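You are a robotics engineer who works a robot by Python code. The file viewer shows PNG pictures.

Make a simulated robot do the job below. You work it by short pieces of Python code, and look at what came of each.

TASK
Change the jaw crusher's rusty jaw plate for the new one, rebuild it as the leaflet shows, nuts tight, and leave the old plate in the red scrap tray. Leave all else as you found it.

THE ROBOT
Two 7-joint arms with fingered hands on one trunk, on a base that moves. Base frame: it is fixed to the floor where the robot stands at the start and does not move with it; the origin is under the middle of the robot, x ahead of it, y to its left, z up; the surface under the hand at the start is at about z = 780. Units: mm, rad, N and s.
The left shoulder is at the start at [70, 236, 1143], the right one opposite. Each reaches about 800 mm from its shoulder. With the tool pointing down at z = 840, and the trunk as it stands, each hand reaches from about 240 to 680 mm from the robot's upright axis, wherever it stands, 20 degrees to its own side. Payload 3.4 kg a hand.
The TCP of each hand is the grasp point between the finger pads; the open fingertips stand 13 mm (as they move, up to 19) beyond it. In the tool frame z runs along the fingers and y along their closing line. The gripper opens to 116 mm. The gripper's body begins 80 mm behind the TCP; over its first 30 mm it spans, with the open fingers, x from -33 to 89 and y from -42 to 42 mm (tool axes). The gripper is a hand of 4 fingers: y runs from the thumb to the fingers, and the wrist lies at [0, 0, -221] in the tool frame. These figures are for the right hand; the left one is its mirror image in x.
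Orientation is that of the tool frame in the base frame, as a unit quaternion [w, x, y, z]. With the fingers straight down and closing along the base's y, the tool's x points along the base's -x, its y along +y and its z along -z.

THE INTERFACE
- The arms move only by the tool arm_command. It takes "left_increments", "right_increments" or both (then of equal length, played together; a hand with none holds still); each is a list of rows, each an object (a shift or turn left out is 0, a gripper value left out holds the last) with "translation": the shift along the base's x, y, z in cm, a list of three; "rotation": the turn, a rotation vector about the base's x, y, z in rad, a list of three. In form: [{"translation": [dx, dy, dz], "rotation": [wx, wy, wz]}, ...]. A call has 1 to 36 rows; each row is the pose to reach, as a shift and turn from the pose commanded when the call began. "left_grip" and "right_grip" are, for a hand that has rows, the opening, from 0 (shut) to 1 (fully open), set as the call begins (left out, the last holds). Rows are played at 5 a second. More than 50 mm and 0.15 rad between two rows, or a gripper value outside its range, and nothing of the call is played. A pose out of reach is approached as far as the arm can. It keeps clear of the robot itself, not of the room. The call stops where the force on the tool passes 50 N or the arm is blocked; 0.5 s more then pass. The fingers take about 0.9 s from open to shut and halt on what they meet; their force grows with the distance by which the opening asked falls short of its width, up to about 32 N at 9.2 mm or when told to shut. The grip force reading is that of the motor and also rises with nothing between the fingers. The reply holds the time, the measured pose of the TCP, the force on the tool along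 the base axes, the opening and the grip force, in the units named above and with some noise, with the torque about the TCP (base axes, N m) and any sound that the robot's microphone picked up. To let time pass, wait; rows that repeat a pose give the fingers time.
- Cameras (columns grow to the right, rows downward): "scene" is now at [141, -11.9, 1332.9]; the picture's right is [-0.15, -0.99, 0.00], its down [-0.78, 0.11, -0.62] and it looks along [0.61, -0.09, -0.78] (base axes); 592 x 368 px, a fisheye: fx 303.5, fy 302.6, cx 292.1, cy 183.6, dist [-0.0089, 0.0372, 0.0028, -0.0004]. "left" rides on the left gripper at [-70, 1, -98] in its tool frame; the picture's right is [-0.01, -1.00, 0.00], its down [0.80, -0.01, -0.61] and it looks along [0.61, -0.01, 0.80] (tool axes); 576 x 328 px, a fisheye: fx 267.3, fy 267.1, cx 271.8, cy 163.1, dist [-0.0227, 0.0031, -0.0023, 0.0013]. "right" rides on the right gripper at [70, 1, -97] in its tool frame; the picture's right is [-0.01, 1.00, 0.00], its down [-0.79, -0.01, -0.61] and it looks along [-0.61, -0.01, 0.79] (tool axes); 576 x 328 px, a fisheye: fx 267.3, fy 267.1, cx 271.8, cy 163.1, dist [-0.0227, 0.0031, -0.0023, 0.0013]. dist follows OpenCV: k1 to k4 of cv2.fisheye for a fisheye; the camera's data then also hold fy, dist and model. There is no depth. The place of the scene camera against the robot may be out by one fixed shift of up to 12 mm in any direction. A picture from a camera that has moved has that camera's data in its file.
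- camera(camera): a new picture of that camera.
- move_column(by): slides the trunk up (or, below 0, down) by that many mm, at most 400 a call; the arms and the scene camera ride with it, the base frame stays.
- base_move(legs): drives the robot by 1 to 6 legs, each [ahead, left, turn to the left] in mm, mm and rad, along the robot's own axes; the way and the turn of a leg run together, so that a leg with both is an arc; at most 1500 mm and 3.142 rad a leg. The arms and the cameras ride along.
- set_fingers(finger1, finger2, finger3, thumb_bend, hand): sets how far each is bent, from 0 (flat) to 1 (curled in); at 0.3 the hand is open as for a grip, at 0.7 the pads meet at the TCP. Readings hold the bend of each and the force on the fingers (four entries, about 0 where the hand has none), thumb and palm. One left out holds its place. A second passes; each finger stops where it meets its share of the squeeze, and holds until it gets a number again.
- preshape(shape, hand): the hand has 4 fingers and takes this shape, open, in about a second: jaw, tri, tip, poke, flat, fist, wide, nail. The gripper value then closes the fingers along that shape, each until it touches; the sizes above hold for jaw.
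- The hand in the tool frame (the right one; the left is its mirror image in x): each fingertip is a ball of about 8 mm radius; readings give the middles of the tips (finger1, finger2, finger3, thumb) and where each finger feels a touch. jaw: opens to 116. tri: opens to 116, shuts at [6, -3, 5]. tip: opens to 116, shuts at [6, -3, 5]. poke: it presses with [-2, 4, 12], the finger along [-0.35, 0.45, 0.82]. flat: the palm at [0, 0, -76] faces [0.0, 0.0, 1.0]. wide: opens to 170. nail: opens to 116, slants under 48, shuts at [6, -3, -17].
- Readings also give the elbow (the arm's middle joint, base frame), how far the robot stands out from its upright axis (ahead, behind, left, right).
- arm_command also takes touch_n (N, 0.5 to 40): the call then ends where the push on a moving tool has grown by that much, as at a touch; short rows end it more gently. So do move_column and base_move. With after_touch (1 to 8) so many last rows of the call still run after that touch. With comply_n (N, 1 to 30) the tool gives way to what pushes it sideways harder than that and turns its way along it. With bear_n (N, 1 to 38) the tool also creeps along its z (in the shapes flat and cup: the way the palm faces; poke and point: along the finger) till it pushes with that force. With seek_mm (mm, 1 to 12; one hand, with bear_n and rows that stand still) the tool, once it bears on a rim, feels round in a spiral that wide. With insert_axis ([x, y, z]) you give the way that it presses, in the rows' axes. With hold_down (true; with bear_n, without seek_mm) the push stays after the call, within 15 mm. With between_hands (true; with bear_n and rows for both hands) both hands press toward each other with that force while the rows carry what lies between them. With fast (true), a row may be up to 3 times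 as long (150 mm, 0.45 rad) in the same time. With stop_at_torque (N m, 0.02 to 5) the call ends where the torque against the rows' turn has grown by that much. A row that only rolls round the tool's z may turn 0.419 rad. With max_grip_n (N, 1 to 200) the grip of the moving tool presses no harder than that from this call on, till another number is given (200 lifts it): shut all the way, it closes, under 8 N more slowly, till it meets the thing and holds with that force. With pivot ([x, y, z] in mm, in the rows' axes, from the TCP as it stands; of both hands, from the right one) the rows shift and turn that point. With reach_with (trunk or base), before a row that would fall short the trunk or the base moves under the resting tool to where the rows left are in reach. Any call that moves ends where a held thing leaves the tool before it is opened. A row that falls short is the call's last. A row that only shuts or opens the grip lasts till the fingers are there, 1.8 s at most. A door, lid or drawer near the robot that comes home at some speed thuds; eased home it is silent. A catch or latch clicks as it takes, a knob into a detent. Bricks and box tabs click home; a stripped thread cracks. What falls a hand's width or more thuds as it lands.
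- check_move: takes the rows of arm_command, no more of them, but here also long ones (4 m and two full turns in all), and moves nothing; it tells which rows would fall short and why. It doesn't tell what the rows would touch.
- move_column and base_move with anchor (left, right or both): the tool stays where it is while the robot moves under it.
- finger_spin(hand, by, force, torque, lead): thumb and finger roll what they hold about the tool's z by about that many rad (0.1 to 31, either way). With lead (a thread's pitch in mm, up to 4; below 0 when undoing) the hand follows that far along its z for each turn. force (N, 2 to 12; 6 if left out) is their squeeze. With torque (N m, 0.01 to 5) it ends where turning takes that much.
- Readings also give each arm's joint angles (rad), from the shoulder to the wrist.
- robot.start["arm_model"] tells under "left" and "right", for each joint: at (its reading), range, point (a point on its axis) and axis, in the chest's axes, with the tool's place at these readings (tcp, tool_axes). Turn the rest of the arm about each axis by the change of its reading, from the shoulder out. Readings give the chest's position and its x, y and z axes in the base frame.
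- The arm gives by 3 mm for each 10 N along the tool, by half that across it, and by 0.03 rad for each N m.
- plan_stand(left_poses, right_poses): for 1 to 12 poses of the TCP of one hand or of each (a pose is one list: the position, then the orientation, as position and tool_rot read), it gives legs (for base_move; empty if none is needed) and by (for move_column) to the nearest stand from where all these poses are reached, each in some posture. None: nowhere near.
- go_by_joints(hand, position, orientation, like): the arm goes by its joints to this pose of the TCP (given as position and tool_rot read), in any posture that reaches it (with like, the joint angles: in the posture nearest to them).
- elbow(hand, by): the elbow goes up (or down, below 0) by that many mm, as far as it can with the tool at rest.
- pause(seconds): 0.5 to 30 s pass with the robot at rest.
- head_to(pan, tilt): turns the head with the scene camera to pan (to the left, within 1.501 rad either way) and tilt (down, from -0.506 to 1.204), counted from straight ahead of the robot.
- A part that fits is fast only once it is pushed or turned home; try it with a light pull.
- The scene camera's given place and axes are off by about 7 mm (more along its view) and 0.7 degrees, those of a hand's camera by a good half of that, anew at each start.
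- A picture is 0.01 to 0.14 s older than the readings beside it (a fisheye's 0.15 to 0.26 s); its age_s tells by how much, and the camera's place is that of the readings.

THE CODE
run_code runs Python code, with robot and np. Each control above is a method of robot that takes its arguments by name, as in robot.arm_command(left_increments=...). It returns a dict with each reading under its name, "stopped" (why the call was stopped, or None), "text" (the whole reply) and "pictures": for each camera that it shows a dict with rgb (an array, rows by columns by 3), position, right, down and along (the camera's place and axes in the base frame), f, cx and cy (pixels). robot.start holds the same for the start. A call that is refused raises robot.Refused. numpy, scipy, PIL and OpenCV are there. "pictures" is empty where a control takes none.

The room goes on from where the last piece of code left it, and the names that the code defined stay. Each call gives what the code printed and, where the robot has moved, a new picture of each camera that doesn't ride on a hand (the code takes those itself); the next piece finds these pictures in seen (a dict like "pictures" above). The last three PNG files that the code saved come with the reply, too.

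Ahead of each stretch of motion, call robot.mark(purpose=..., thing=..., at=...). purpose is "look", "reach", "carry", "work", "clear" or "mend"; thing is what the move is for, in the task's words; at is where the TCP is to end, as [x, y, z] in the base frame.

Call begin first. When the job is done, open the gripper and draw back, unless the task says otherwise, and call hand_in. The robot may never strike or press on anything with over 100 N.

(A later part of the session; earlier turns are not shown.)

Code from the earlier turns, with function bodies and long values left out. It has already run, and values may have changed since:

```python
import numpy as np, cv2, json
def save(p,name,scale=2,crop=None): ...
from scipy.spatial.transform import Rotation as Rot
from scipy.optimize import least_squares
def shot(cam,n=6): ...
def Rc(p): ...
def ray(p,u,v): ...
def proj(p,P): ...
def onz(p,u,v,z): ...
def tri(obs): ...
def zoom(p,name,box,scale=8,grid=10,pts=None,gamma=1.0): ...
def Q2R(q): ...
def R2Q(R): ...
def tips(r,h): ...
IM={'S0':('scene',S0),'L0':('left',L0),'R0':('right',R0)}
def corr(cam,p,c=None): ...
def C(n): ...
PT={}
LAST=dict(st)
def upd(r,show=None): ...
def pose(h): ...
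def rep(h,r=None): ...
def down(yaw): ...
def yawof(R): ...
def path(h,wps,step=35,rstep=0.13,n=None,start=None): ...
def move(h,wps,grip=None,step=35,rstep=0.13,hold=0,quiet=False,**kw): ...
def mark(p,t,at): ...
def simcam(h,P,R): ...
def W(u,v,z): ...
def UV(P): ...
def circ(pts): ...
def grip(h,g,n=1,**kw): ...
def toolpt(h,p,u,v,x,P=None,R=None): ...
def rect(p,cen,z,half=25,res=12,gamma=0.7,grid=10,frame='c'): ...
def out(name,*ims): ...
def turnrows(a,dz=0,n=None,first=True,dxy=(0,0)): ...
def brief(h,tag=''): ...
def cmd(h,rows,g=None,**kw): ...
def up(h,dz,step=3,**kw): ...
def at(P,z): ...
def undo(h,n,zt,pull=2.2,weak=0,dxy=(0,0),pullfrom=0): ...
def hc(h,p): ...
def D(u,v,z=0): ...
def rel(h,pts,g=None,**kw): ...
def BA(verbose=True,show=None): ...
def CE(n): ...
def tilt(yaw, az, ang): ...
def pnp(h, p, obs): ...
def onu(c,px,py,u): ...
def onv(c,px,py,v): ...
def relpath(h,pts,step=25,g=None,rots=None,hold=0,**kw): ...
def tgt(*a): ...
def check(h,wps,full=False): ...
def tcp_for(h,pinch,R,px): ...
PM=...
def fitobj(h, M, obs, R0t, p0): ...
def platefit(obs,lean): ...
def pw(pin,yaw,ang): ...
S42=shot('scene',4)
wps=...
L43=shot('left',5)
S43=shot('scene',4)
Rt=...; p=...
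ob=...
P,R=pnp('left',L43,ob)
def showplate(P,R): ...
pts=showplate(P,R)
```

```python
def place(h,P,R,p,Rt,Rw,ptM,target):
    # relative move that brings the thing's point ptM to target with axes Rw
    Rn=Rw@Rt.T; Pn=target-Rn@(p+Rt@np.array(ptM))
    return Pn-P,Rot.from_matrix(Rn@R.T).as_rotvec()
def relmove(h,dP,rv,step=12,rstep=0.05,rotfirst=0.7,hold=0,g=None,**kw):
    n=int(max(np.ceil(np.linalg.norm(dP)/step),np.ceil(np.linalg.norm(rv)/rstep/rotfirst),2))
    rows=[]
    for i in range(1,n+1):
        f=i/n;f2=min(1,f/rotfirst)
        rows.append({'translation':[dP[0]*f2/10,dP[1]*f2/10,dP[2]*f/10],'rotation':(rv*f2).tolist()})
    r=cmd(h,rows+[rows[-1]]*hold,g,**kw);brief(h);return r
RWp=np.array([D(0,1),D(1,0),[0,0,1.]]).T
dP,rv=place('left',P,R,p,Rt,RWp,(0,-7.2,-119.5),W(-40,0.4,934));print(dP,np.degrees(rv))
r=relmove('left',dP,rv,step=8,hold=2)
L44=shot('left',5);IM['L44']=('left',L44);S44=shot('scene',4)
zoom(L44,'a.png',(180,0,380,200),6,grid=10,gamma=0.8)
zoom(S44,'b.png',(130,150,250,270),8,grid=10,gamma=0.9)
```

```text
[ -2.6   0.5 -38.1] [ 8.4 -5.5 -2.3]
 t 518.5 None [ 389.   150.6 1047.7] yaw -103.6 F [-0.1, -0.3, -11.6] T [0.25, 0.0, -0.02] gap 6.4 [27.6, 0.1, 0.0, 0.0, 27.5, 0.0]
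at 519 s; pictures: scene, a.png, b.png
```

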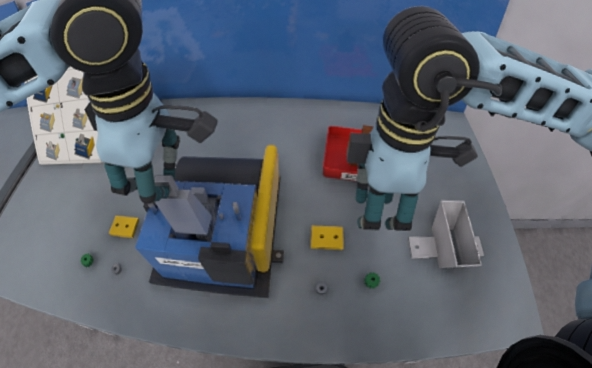

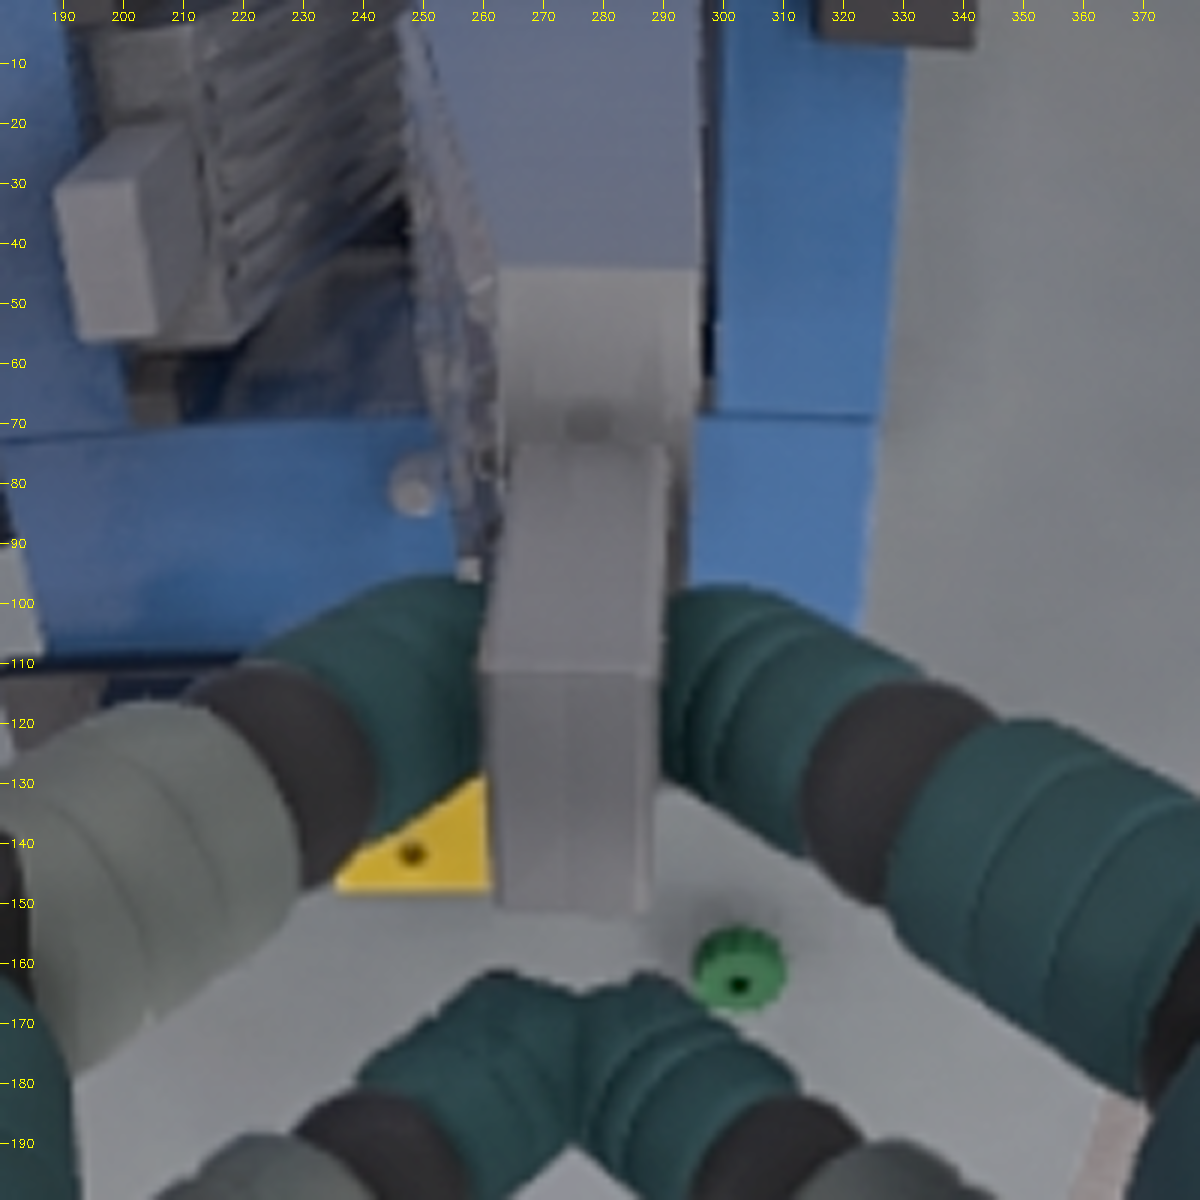

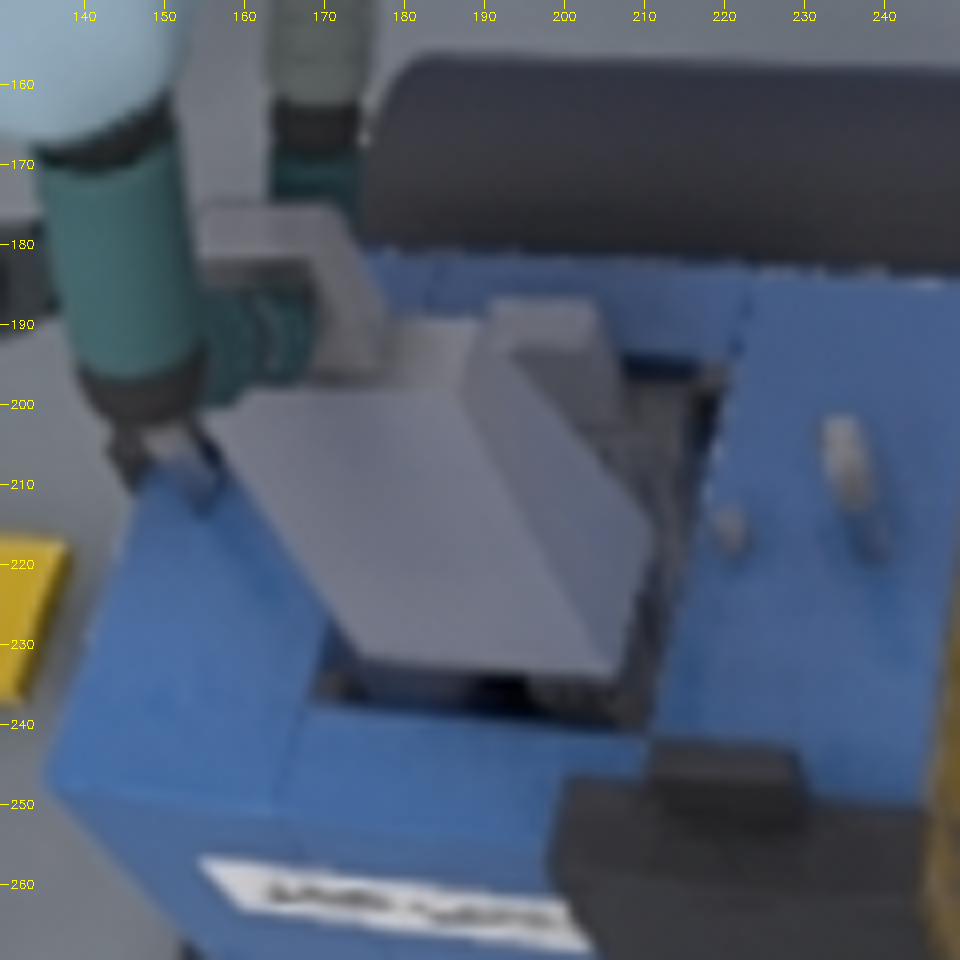

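```python
def campnp(c0,obs,sp=1.5,sr=0.004):
    def mk(x):
        q=dict(c0);R=Rot.from_rotvec(x[3:]).as_matrix()@Rc(c0);q['position']=c0['position']+x[:3];q['right'],q['down'],q['along']=R.T;return q
    f=lambda x:np.r_[np.concatenate([(proj(mk(x),PT[k])-[u,v])/0.5 for k,u,v in obs]),x[:3]/sp,x[3:]/sr]
    s=least_squares(f,np.zeros(6));print('cam res',np.abs(s.fun[:-6]*0.5).max().round(2),s.x[:3]);return mk(s.x)
def fitworld(M,obs,Rw,p0):
    def f(x):
        R=Rot.from_rotvec(x[3:]).as_matrix()@Rw
        return np.r_[np.concatenate([(proj(c,p0+x[:3]+R@np.array(M[k]))-[u,v])/0.5 for c,k,u,v in obs]),x[:3]/20,x[3:]/0.2]
    s=least_squares(f,np.zeros(6));print('fit res',(s.fun[:-6]*0.5).round(1))
    pw_,R=p0+s.x[:3],Rot.from_rotvec(s.x[3:]).as_matrix()@Rw
    print({k:UV(pw_+R@np.array(M[k])).round(1).tolist() for k in M}); return pw_,R
P,R=pnp('left',L44,[('gFR',188.7,30),('gNR',201.7,29.3),('gFL',193.3,56),('gNL',205.7,55.3),('chFL',201.3,71),('dowL',248,82),('chNL',299,68.7)])
cl=simcam('left',P,R)
cs=campnp(corr('scene',S44),[('gFR',204,187),('gFL',190.8,187),('nutR',234.5,203.5),('dowR',220.5,215.3),('chNL',168.3,237.5),('chNR',210.7,241.5),('chFR',221.5,195.3),('blueNL',134.7,246.5)])
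ob=[(cl,*o) for o in [('tNr',259.7,111.3),('tNb',289.7,111.5),('tFr',262.3,151.3),('tFb',287.7,151.5),('fNr',265,73.7),('fNb',290.7,73.7),('sNr',262.7,44.3),('sNb',295.7,44.5)]]
ob+=[(cs,*o) for o in [('bNb',206.3,234),('bFb',174.7,231.7),('bNr',211,216),('sNb',186.7,198.3),('sNr',189.7,189.3),('tNb',168.3,182),('tNr',171.5,175.3)]]
pw_,Rw=fitworld(PM,ob,RWp,W(-33,0,1053))
```

```text
res [-0.2  0.1  0.2 -0.7 -0.2  0.7  0.2  0.3  0.1 -0.2  0.3  0.6 -0.4 -0.5] d [0.  3.1 1.4] [ 0.1 -0.1  0.2]
cam res 1.03 [ 0.4  0.2 -0.2]
fit res [ 0.2 -0.5 -0.6  0.3  0.1  0.6 -0.2  1.5  1.6 -1.2 -0.2 -0.5 -0.6 -0.2
 -0.8  0.3 -0.2  0.3  0.1 -0.1  0.1 -0.6 -0.1  0.6 -0.1  0.6  0.2  0.9
 -0.1  0.6]
{'tNr': [-25.7, -10.6, 1053.6], 'tNb': [-36.9, -10.4, 1053.7], 'tFr': [-25.3, 12.7, 1052.3], 'tFb': [-36.5, 12.9, 1052.4], 'fNr': [-26.1, -12.3, 1024.1], 'fNb': [-37.3, -12.0, 1024.3], 'sNr': [-24.7, -27.3, 1024.9], 'sNb': [-39.1, -27.0, 1025.1], 'bNb': [-40.4, -31.9, 935.3], 'bNr': [-6.2, -32.6, 934.8], 'bFb': [-39.4, 21.4, 932.3], 'bFr': [-5.2, 20.7, 931.9]}
at 519 s; pictures: none, as the robot has not moved
```

```python
p=R.T@(pw_-P);Rt=R.T@Rw
dP,rv=place('left',P,R,p,Rt,RWp,(0,-7.2,-119.5),W(-41,0.4,923));print(dP,np.degrees(rv))
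r=relmove('left',dP,rv,step=4,hold=1)
L45=shot('left',5);IM['L45']=('left',L45);S45=shot('scene',6)
zoom(L45,'a.png',(180,0,380,200),6,grid=10,gamma=0.8)
zoom(S45,'b.png',(145,170,235,255),12,grid=5,gamma=0.9)
```

```text
[-3.1  0.  -9.5] [ 3.  -1.3  1. ]
 t 519.6 None [ 385.2  153.5 1039.2] yaw -102.8 F [1.1, 0.4, -10.1] T [0.23, 0.06, 0.0] gap 6.4 [27.7, 0.0, 0.0, 0.1, 27.7, 0.1]
at 520 s; pictures: scene, a.png, b.png
```

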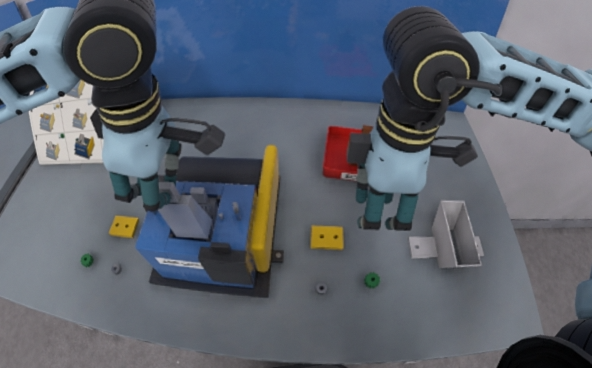

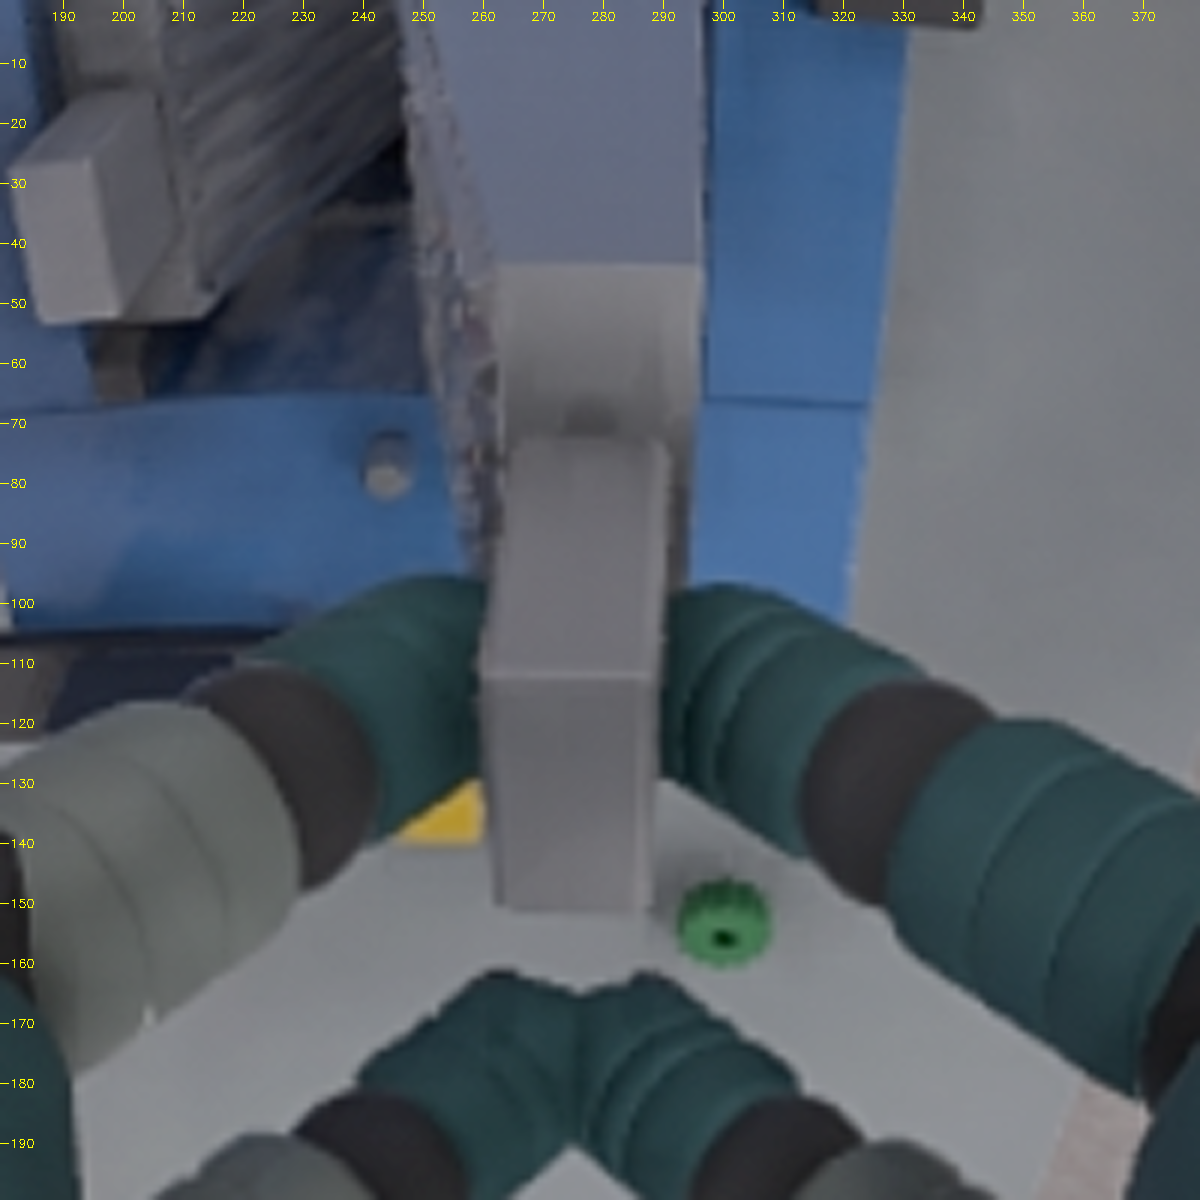

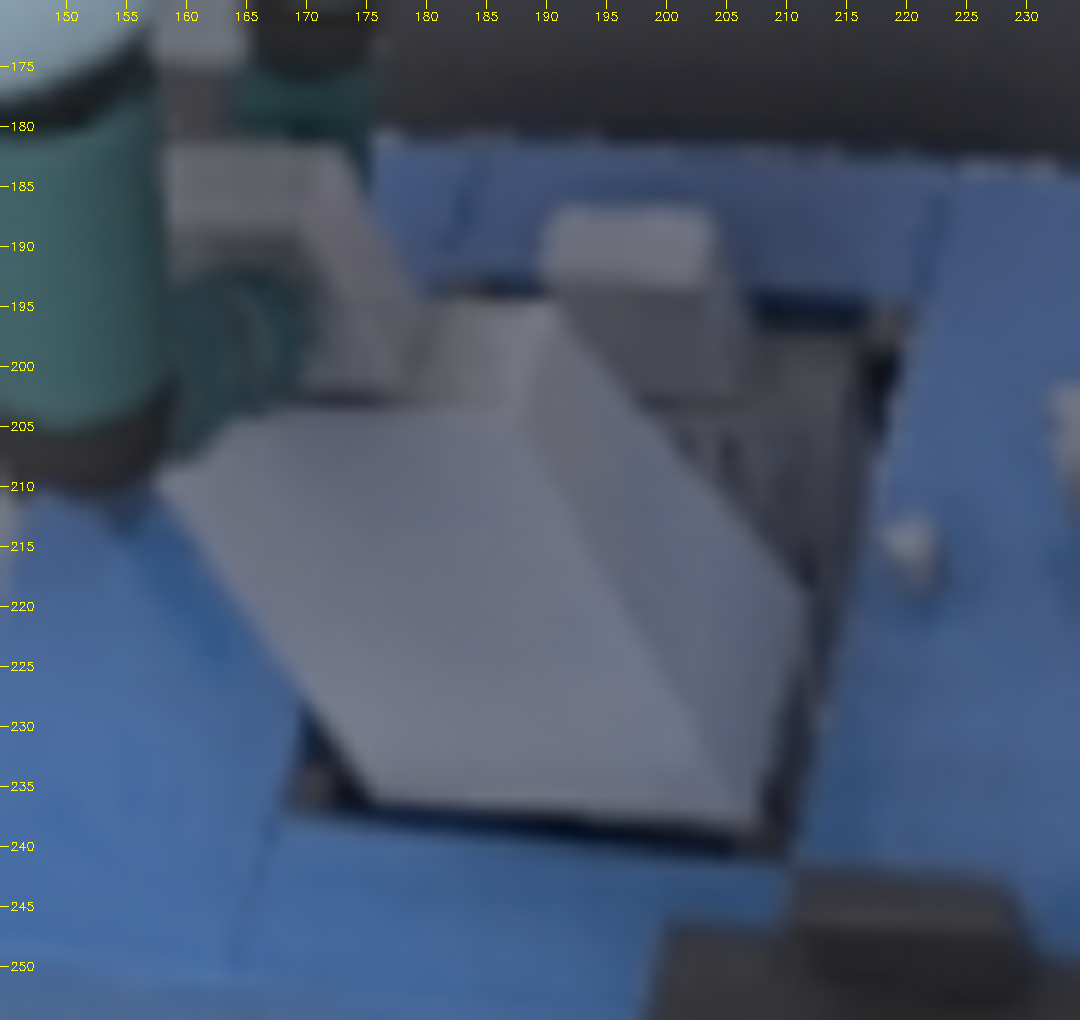

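```python
P,R=pnp('left',L45,[('gFR',181.3,27),('gNR',194.5,25.7),('gFL',186.7,53.5),('gNL',199.3,52.7),('chFL',195.5,67),('dowL',244,79.3),('chNL',297.3,66)])
cl=simcam('left',P,R)
cs=campnp(corr('scene',S45),[('gFR',204,187),('gFL',190.8,186.8),('gNR',202.5,193.3),('gNL',189.6,193),('dowR',220.3,214.7),('chNL',168,237.3),('chNR',210.3,241.3),('chFR',221.2,195.3)])
ob=[(cl,*o) for o in [('tNr',259.7,112),('tNb',289.7,112.3),('tFr',262.3,151.3),('tFb',287.7,151.5),('fNr',265,73),('fNb',290.7,73),('sNr',262.7,43.3),('sNb',296,43.5)]]
ob+=[(cs,*o) for o in [('bNb',207.3,238.3),('bFb',175.7,236.2),('bNr',211.8,219.5),('sNb',187,204),('sNr',190,194.7),('tNb',169.5,188.5),('tNr',173,181.7)]]
pw_,Rw=fitworld(PM,ob,RWp,W(-33,0,1043))
```

```text
res [-0.3 -0.3  0.5 -0.5 -0.5  0.5  0.2  0.3  0.3 -0.1  0.1  0.6 -0.5 -0.4] d [0.8 0.3 0.7] [ 0.  -0.1  0. ]
cam res 0.94 [-0.  -0.  -0.1]
fit res [ 0.2  0.4 -0.7  1.2  0.2  0.1 -0.3  1.   1.6 -1.7 -0.1 -0.9 -0.7  0.
 -0.8  0.7 -0.5 -0.2 -0.  -0.6 -0.5 -0.2  1.2  0.8  0.9  1.2  1.   1.2
  0.1  0.9]
{'tNr': [-28.3, -10.7, 1043.1], 'tNb': [-39.5, -10.6, 1043.2], 'tFr': [-28.2, 12.7, 1042.1], 'tFb': [-39.4, 12.8, 1042.2], 'fNr': [-28.4, -11.9, 1013.7], 'fNb': [-39.6, -11.9, 1013.7], 'sNr': [-26.8, -26.9, 1014.3], 'sNb': [-41.2, -26.9, 1014.4], 'bNb': [-41.6, -30.7, 924.4], 'bNr': [-7.4, -30.9, 924.3], 'bFb': [-41.4, 22.6, 922.2], 'bFr': [-7.2, 22.5, 922.0]}
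at 520 s; pictures: none, as the robot has not moved
```

```python
mark('work','new jaw plate',W(-36,19,938))
ax=D(1,0);piv=R@np.array([-19,0,3.5])
rv=ax*np.radians(2.9);dP=piv-Rot.from_rotvec(rv).apply(piv)+D(-0.3,-0.3,0)
r=relmove('left',dP,rv,hold=1)
r=rel('left',[[0,0,-z] for z in (1.5,3,4.5,6,8,10,13,16,20)],touch_n=5)
L46=shot('left',4);S46=shot('scene',6)
zoom(L46,'a.png',(180,0,380,200),5,grid=10,gamma=0.8)
zoom(S46,'b.png',(145,175,235,260),12,grid=5,gamma=0.9)
```

```text
t 520.5 None [ 385.4  153.4 1039.3] yaw -102.9 F [-0.2, 0.5, -11.1] T [0.17, 0.01, 0.0] gap 6.4 [27.8, 0.1, 0.0, 0.0, 27.5, 0.0]
 t 522.8 None [ 385.4  152.2 1018.8] yaw -102.9 F [0.0, 0.1, -11.3] T [0.22, 0.04, 0.02] gap 6.4 [27.7, 0.0, 0.0, 0.0, 27.6, 0.0]
at 523 s; pictures: scene, a.png, b.png
```

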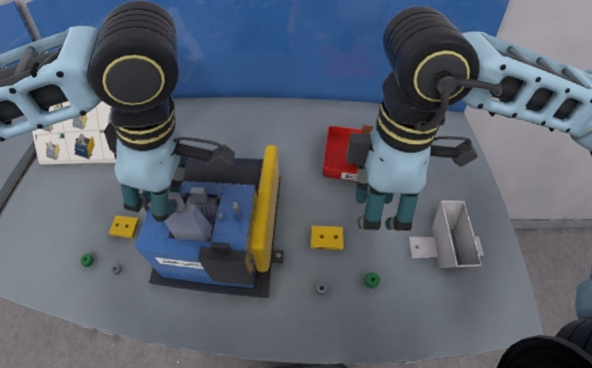

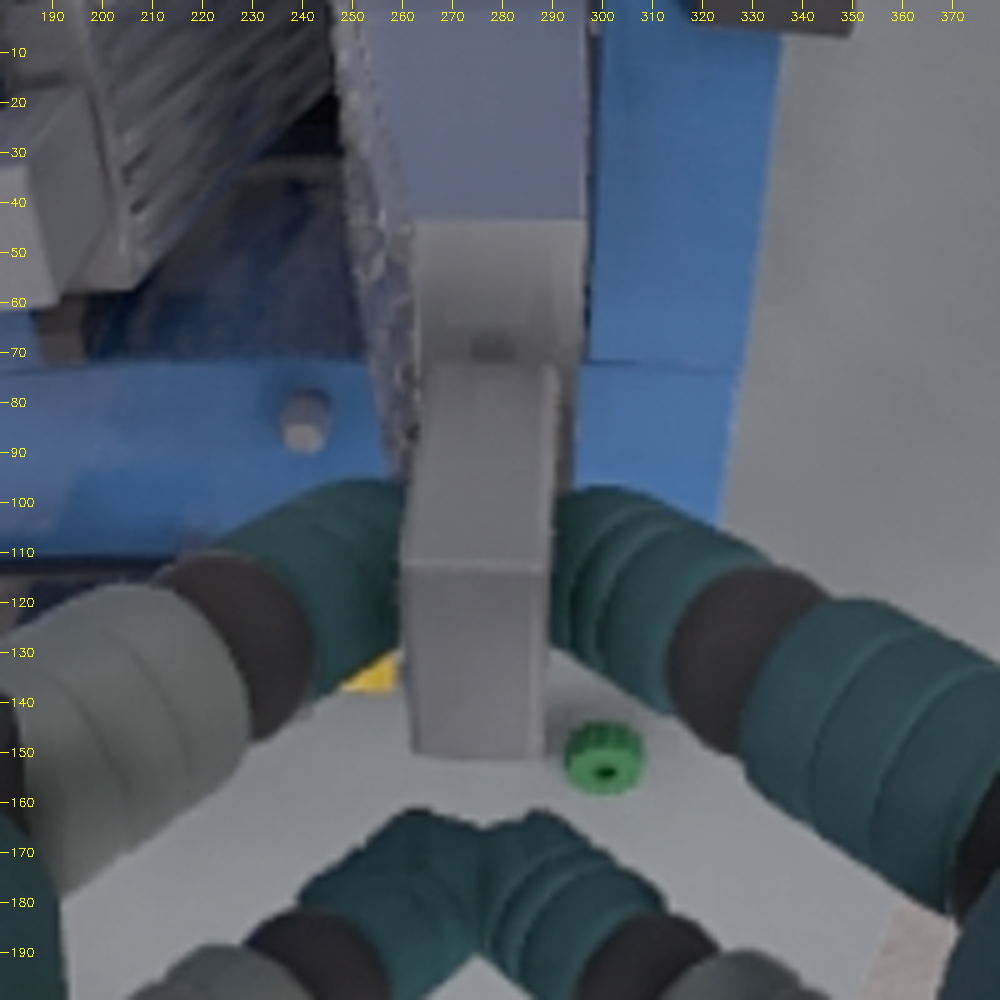

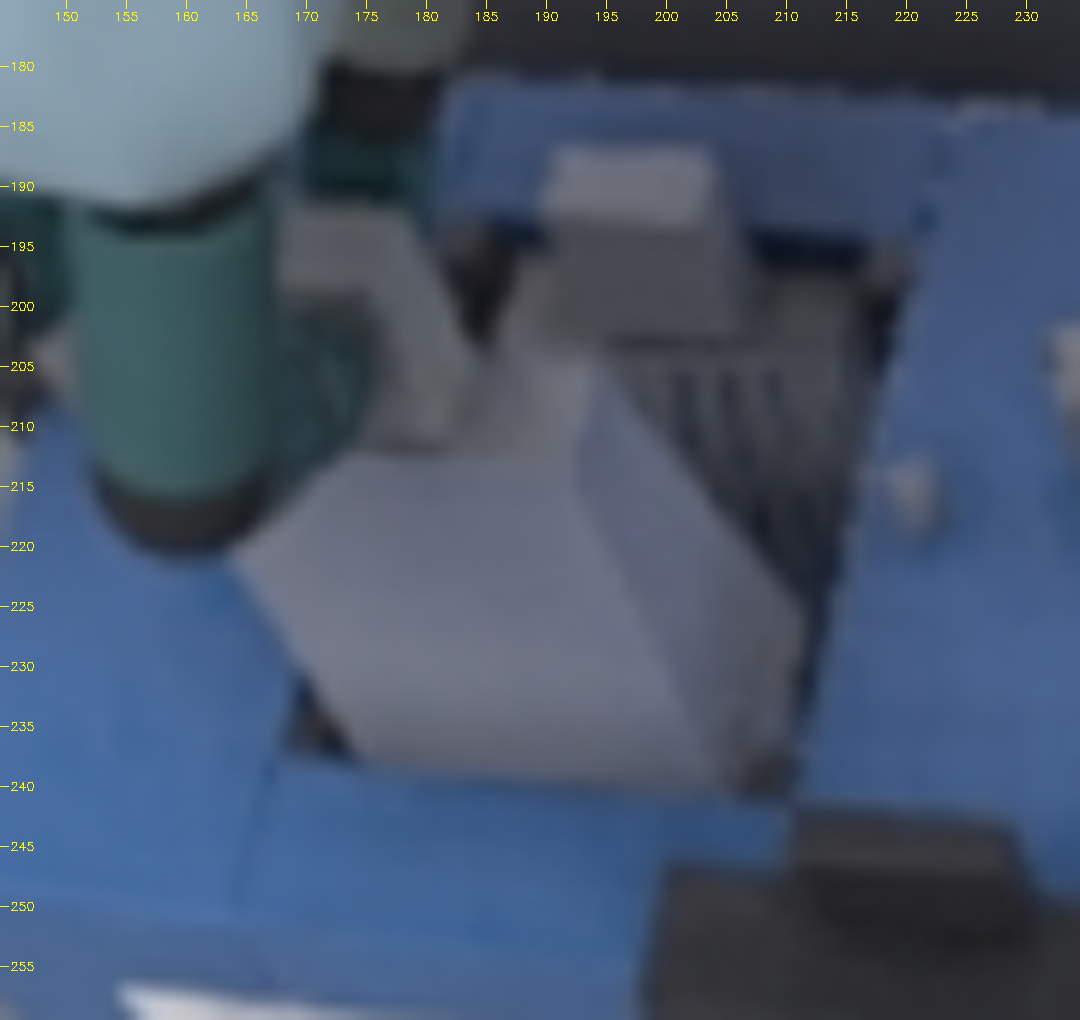

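```python
r=rel('left',[D(-min(1.9,z/10),0,-z) for z in (8,17,26,35,44,53,61,68,72,75,77,79,81,83,85,87,89)],touch_n=11)
L47=shot('left',5);IM['L47']=('left',L47);S47=shot('scene',4)
zoom(L47,'a.png',(120,0,380,200),6,grid=10,gamma=0.8)
```

```text
t 527.8 stopped in row 17 (left hand): the force on the tool changed by as much as was asked; the commanded pose now lies on the row's line, as far along as the tool got [382.1 151.2 939.1] yaw -102.7 F [0.2, 0.4, -7.9] T [0.2, 0.04, -0.01] gap 6.4 [29.0, 0.0, 0.0, 0.1, 32.7, 0.0]
at 528 s; pictures: scene, a.png
```

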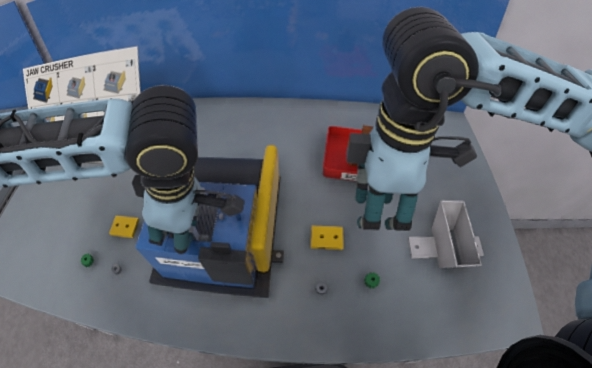

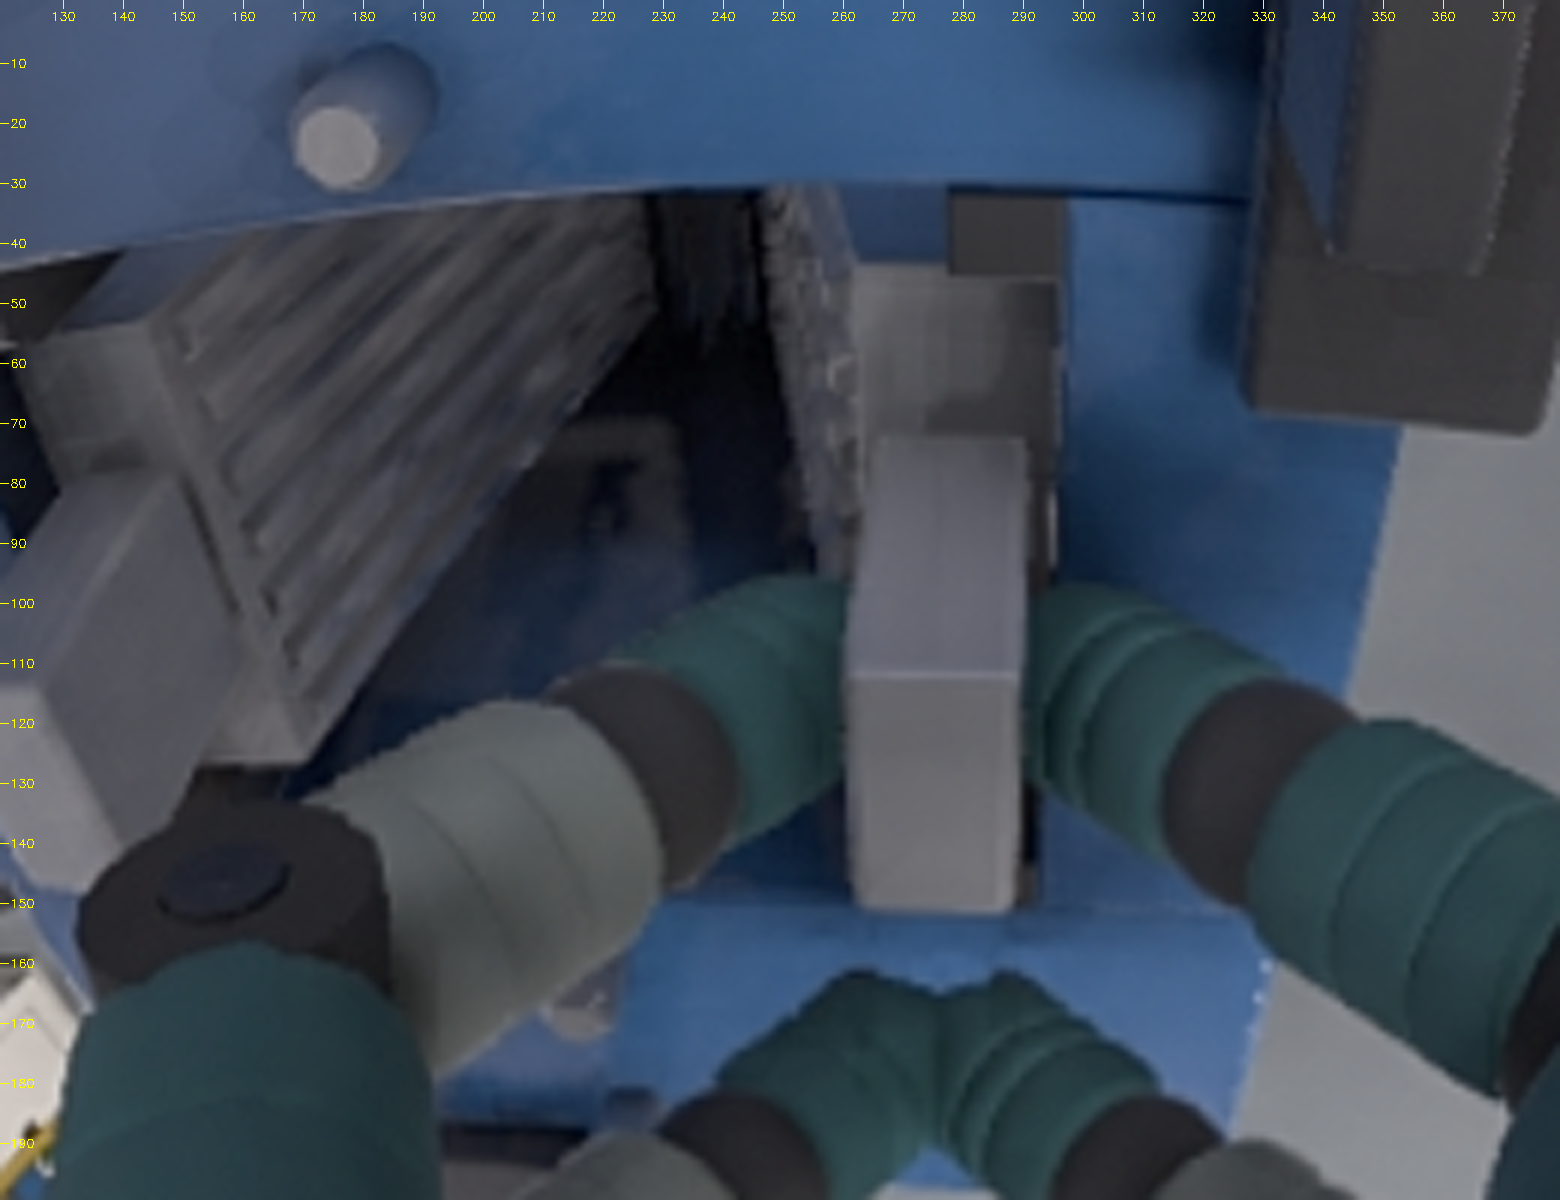

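```python
r=rel('left',[[0,0,-1.5],[0,0,-3],[0,0,-4]]+[[0,0,-4]])
mark('clear','new jaw plate',W(-36,19,985))
r=rel('left',[[0,0,1],[0,0,1]],0.17)
r=relmove('left',np.array([0,0,42.]),Rot.from_matrix(down(-101)@pose('left')[1].T).as_rotvec()*0.6,step=12,rotfirst=1.0)
L48=shot('left',6);IM['L48']=('left',L48);S48=shot('scene',4)
zoom(L48,'a.png',(120,0,380,200),6,grid=10,gamma=0.8)
```

```text
t 529.2 None [382.  151.5 938.9] yaw -102.8 F [-0.8, 4.7, 4.0] T [0.02, 0.16, -0.03] gap 6.5 [30.1, 0.0, 0.0, 0.0, 44.6, 0.0]
 t 530.2 None [383.7 149.3 938.9] yaw -102.7 F [2.6, -0.3, 8.6] T [-0.17, 0.09, 0.05] gap 22.1 [0.0, 0.1, 0.0, 0.1, 9.0, 0.0]
 t 532.5 None [383.1 153.2 976.8] yaw -101.6 F [1.0, -0.6, 0.5] T [0.0, -0.05, 0.02] gap 18.9 [0.0, 0.0, 0.0, 0.0, 0.0, 0.0]
at 532 s; pictures: scene, a.png
```

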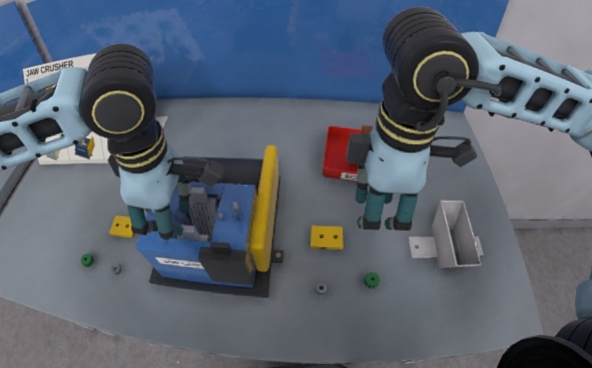

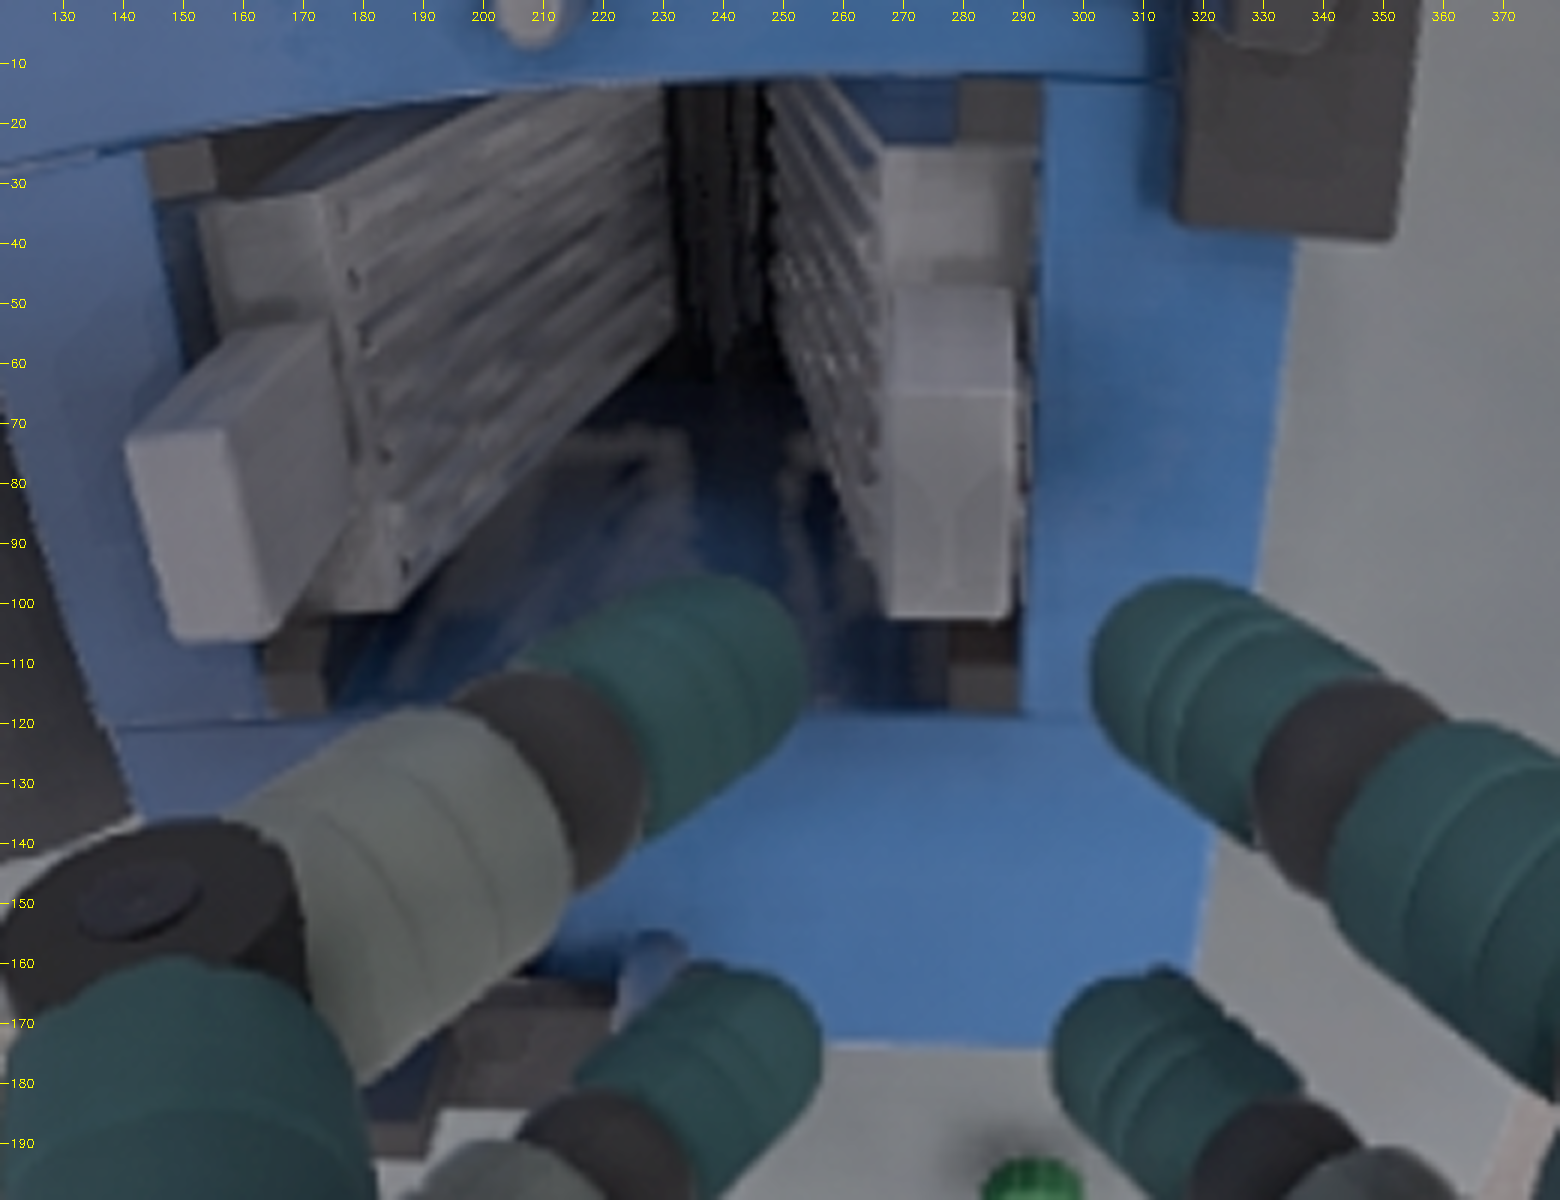

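```python
P,R=pnp('left',L48,[('gFR',140.3,72.7),('gNR',157,70.7),('gFL',148.7,106.3),('gNL',164.5,105.7),('chFR',143.5,24),('chFL',164.3,118.7),('chNL',289.7,118.5),('chNR',293.5,12.5)])
cl=simcam('left',P,R)
print([ (k,proj(cl,PT[k]).round(1).tolist()) for k in('rFR','rNR','rFL','rNL')])
print([UV(onz(cl,a,b,941.3)) for a,b in[(267.3,65),(288.7,65),(267.3,102.5),(287.5,102.7)]])
print('shoulder',[UV(onz(cl,a,b,912)) for a,b in[(266.5,23.7),(292,24)]])
zoom(S48,'b.png',(150,175,235,260),12,grid=5,gamma=0.8,pts=proj(corr('scene',S48),[PT[k] for k in('rFR','rNR','rFL','rNL','gFR','gNR')]))
```

```text
res [-0.2 -0.6  0.1 -0.4  0.3  0.6  0.4  0.4 -0.3 -0.4  0.4  0.5 -0.5 -0.
 -0.2  0. ] d [0.4 1.5 0.6] [ 0.1 -0.1  0.1]
[('rFR', [265.9, 65.8]), ('rNR', [287.7, 65.6]), ('rFL', [266.1, 105.0]), ('rNL', [286.2, 104.7])]
[array([-31.1, -12. , 941.3]), array([-42.1, -12.2, 941.3]), array([-31. ,  11. , 941.3]), array([-42.3,  10.8, 941.3])]
shoulder [array([-29.4, -27.1, 912. ]), array([-44.3, -27.3, 912. ])]
at 532 s; pictures: b.png
```

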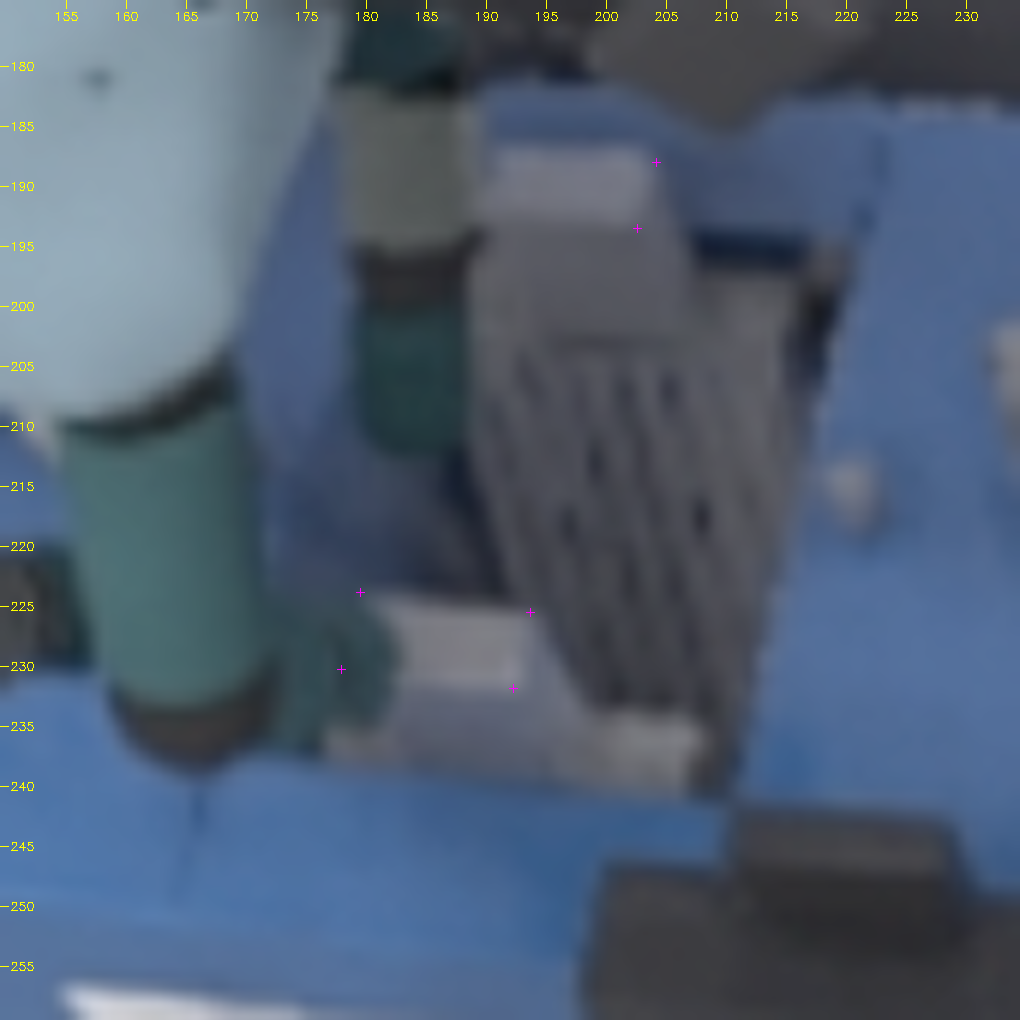

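```python
mark('reach','left cheek plate',W(61,84,941))
move('left',[(W(10,55,995),down(-60)),(W(61,84,978),down(-11))],grip=0.125)
L50=shot('left',6);IM['L50']=('left',L50)
ks=('blueFL','chFL','gFL','gNL','nutL')
pp=proj(hc('left',L50),[PT[k] for k in ks]);print(dict(zip(ks,pp.round(1).tolist())),LAST['left_fingertips'])
zoom(L50,'a.png',(200,30,420,230),6,grid=10,gamma=0.6,pts=pp)
```

```text
left t 535.6 stop None pos [491.4 201.2 977.9] yaw -11.0 z [-0.004, 0.0, -1.0] F [-0.6, 0.3, 0.4] T [-0.03, 0.03, 0.03] gap 14.3 gf 0.0 [0.0, 0.1, 0.1, 0.0, 0.2, 0.0] q [1.929, 0.799, -1.838, 1.695, 1.817, -1.538, 2.238]
   > left joints allow a turn about the tool's z of: [5.236, -0.698]
{'blueFL': [263.1, 89.8], 'chFL': [343.1, 126.0], 'gFL': [383.5, 147.7], 'gNL': [379.6, 161.1], 'nutL': [289.6, 215.9]} [[-18.4, 15.5, 3.9], [18.9, 14.9, 4.8], [19.7, -15.0, 3.9], [-19.1, -15.4, 5.4]]
at 536 s; pictures: scene, a.png
```

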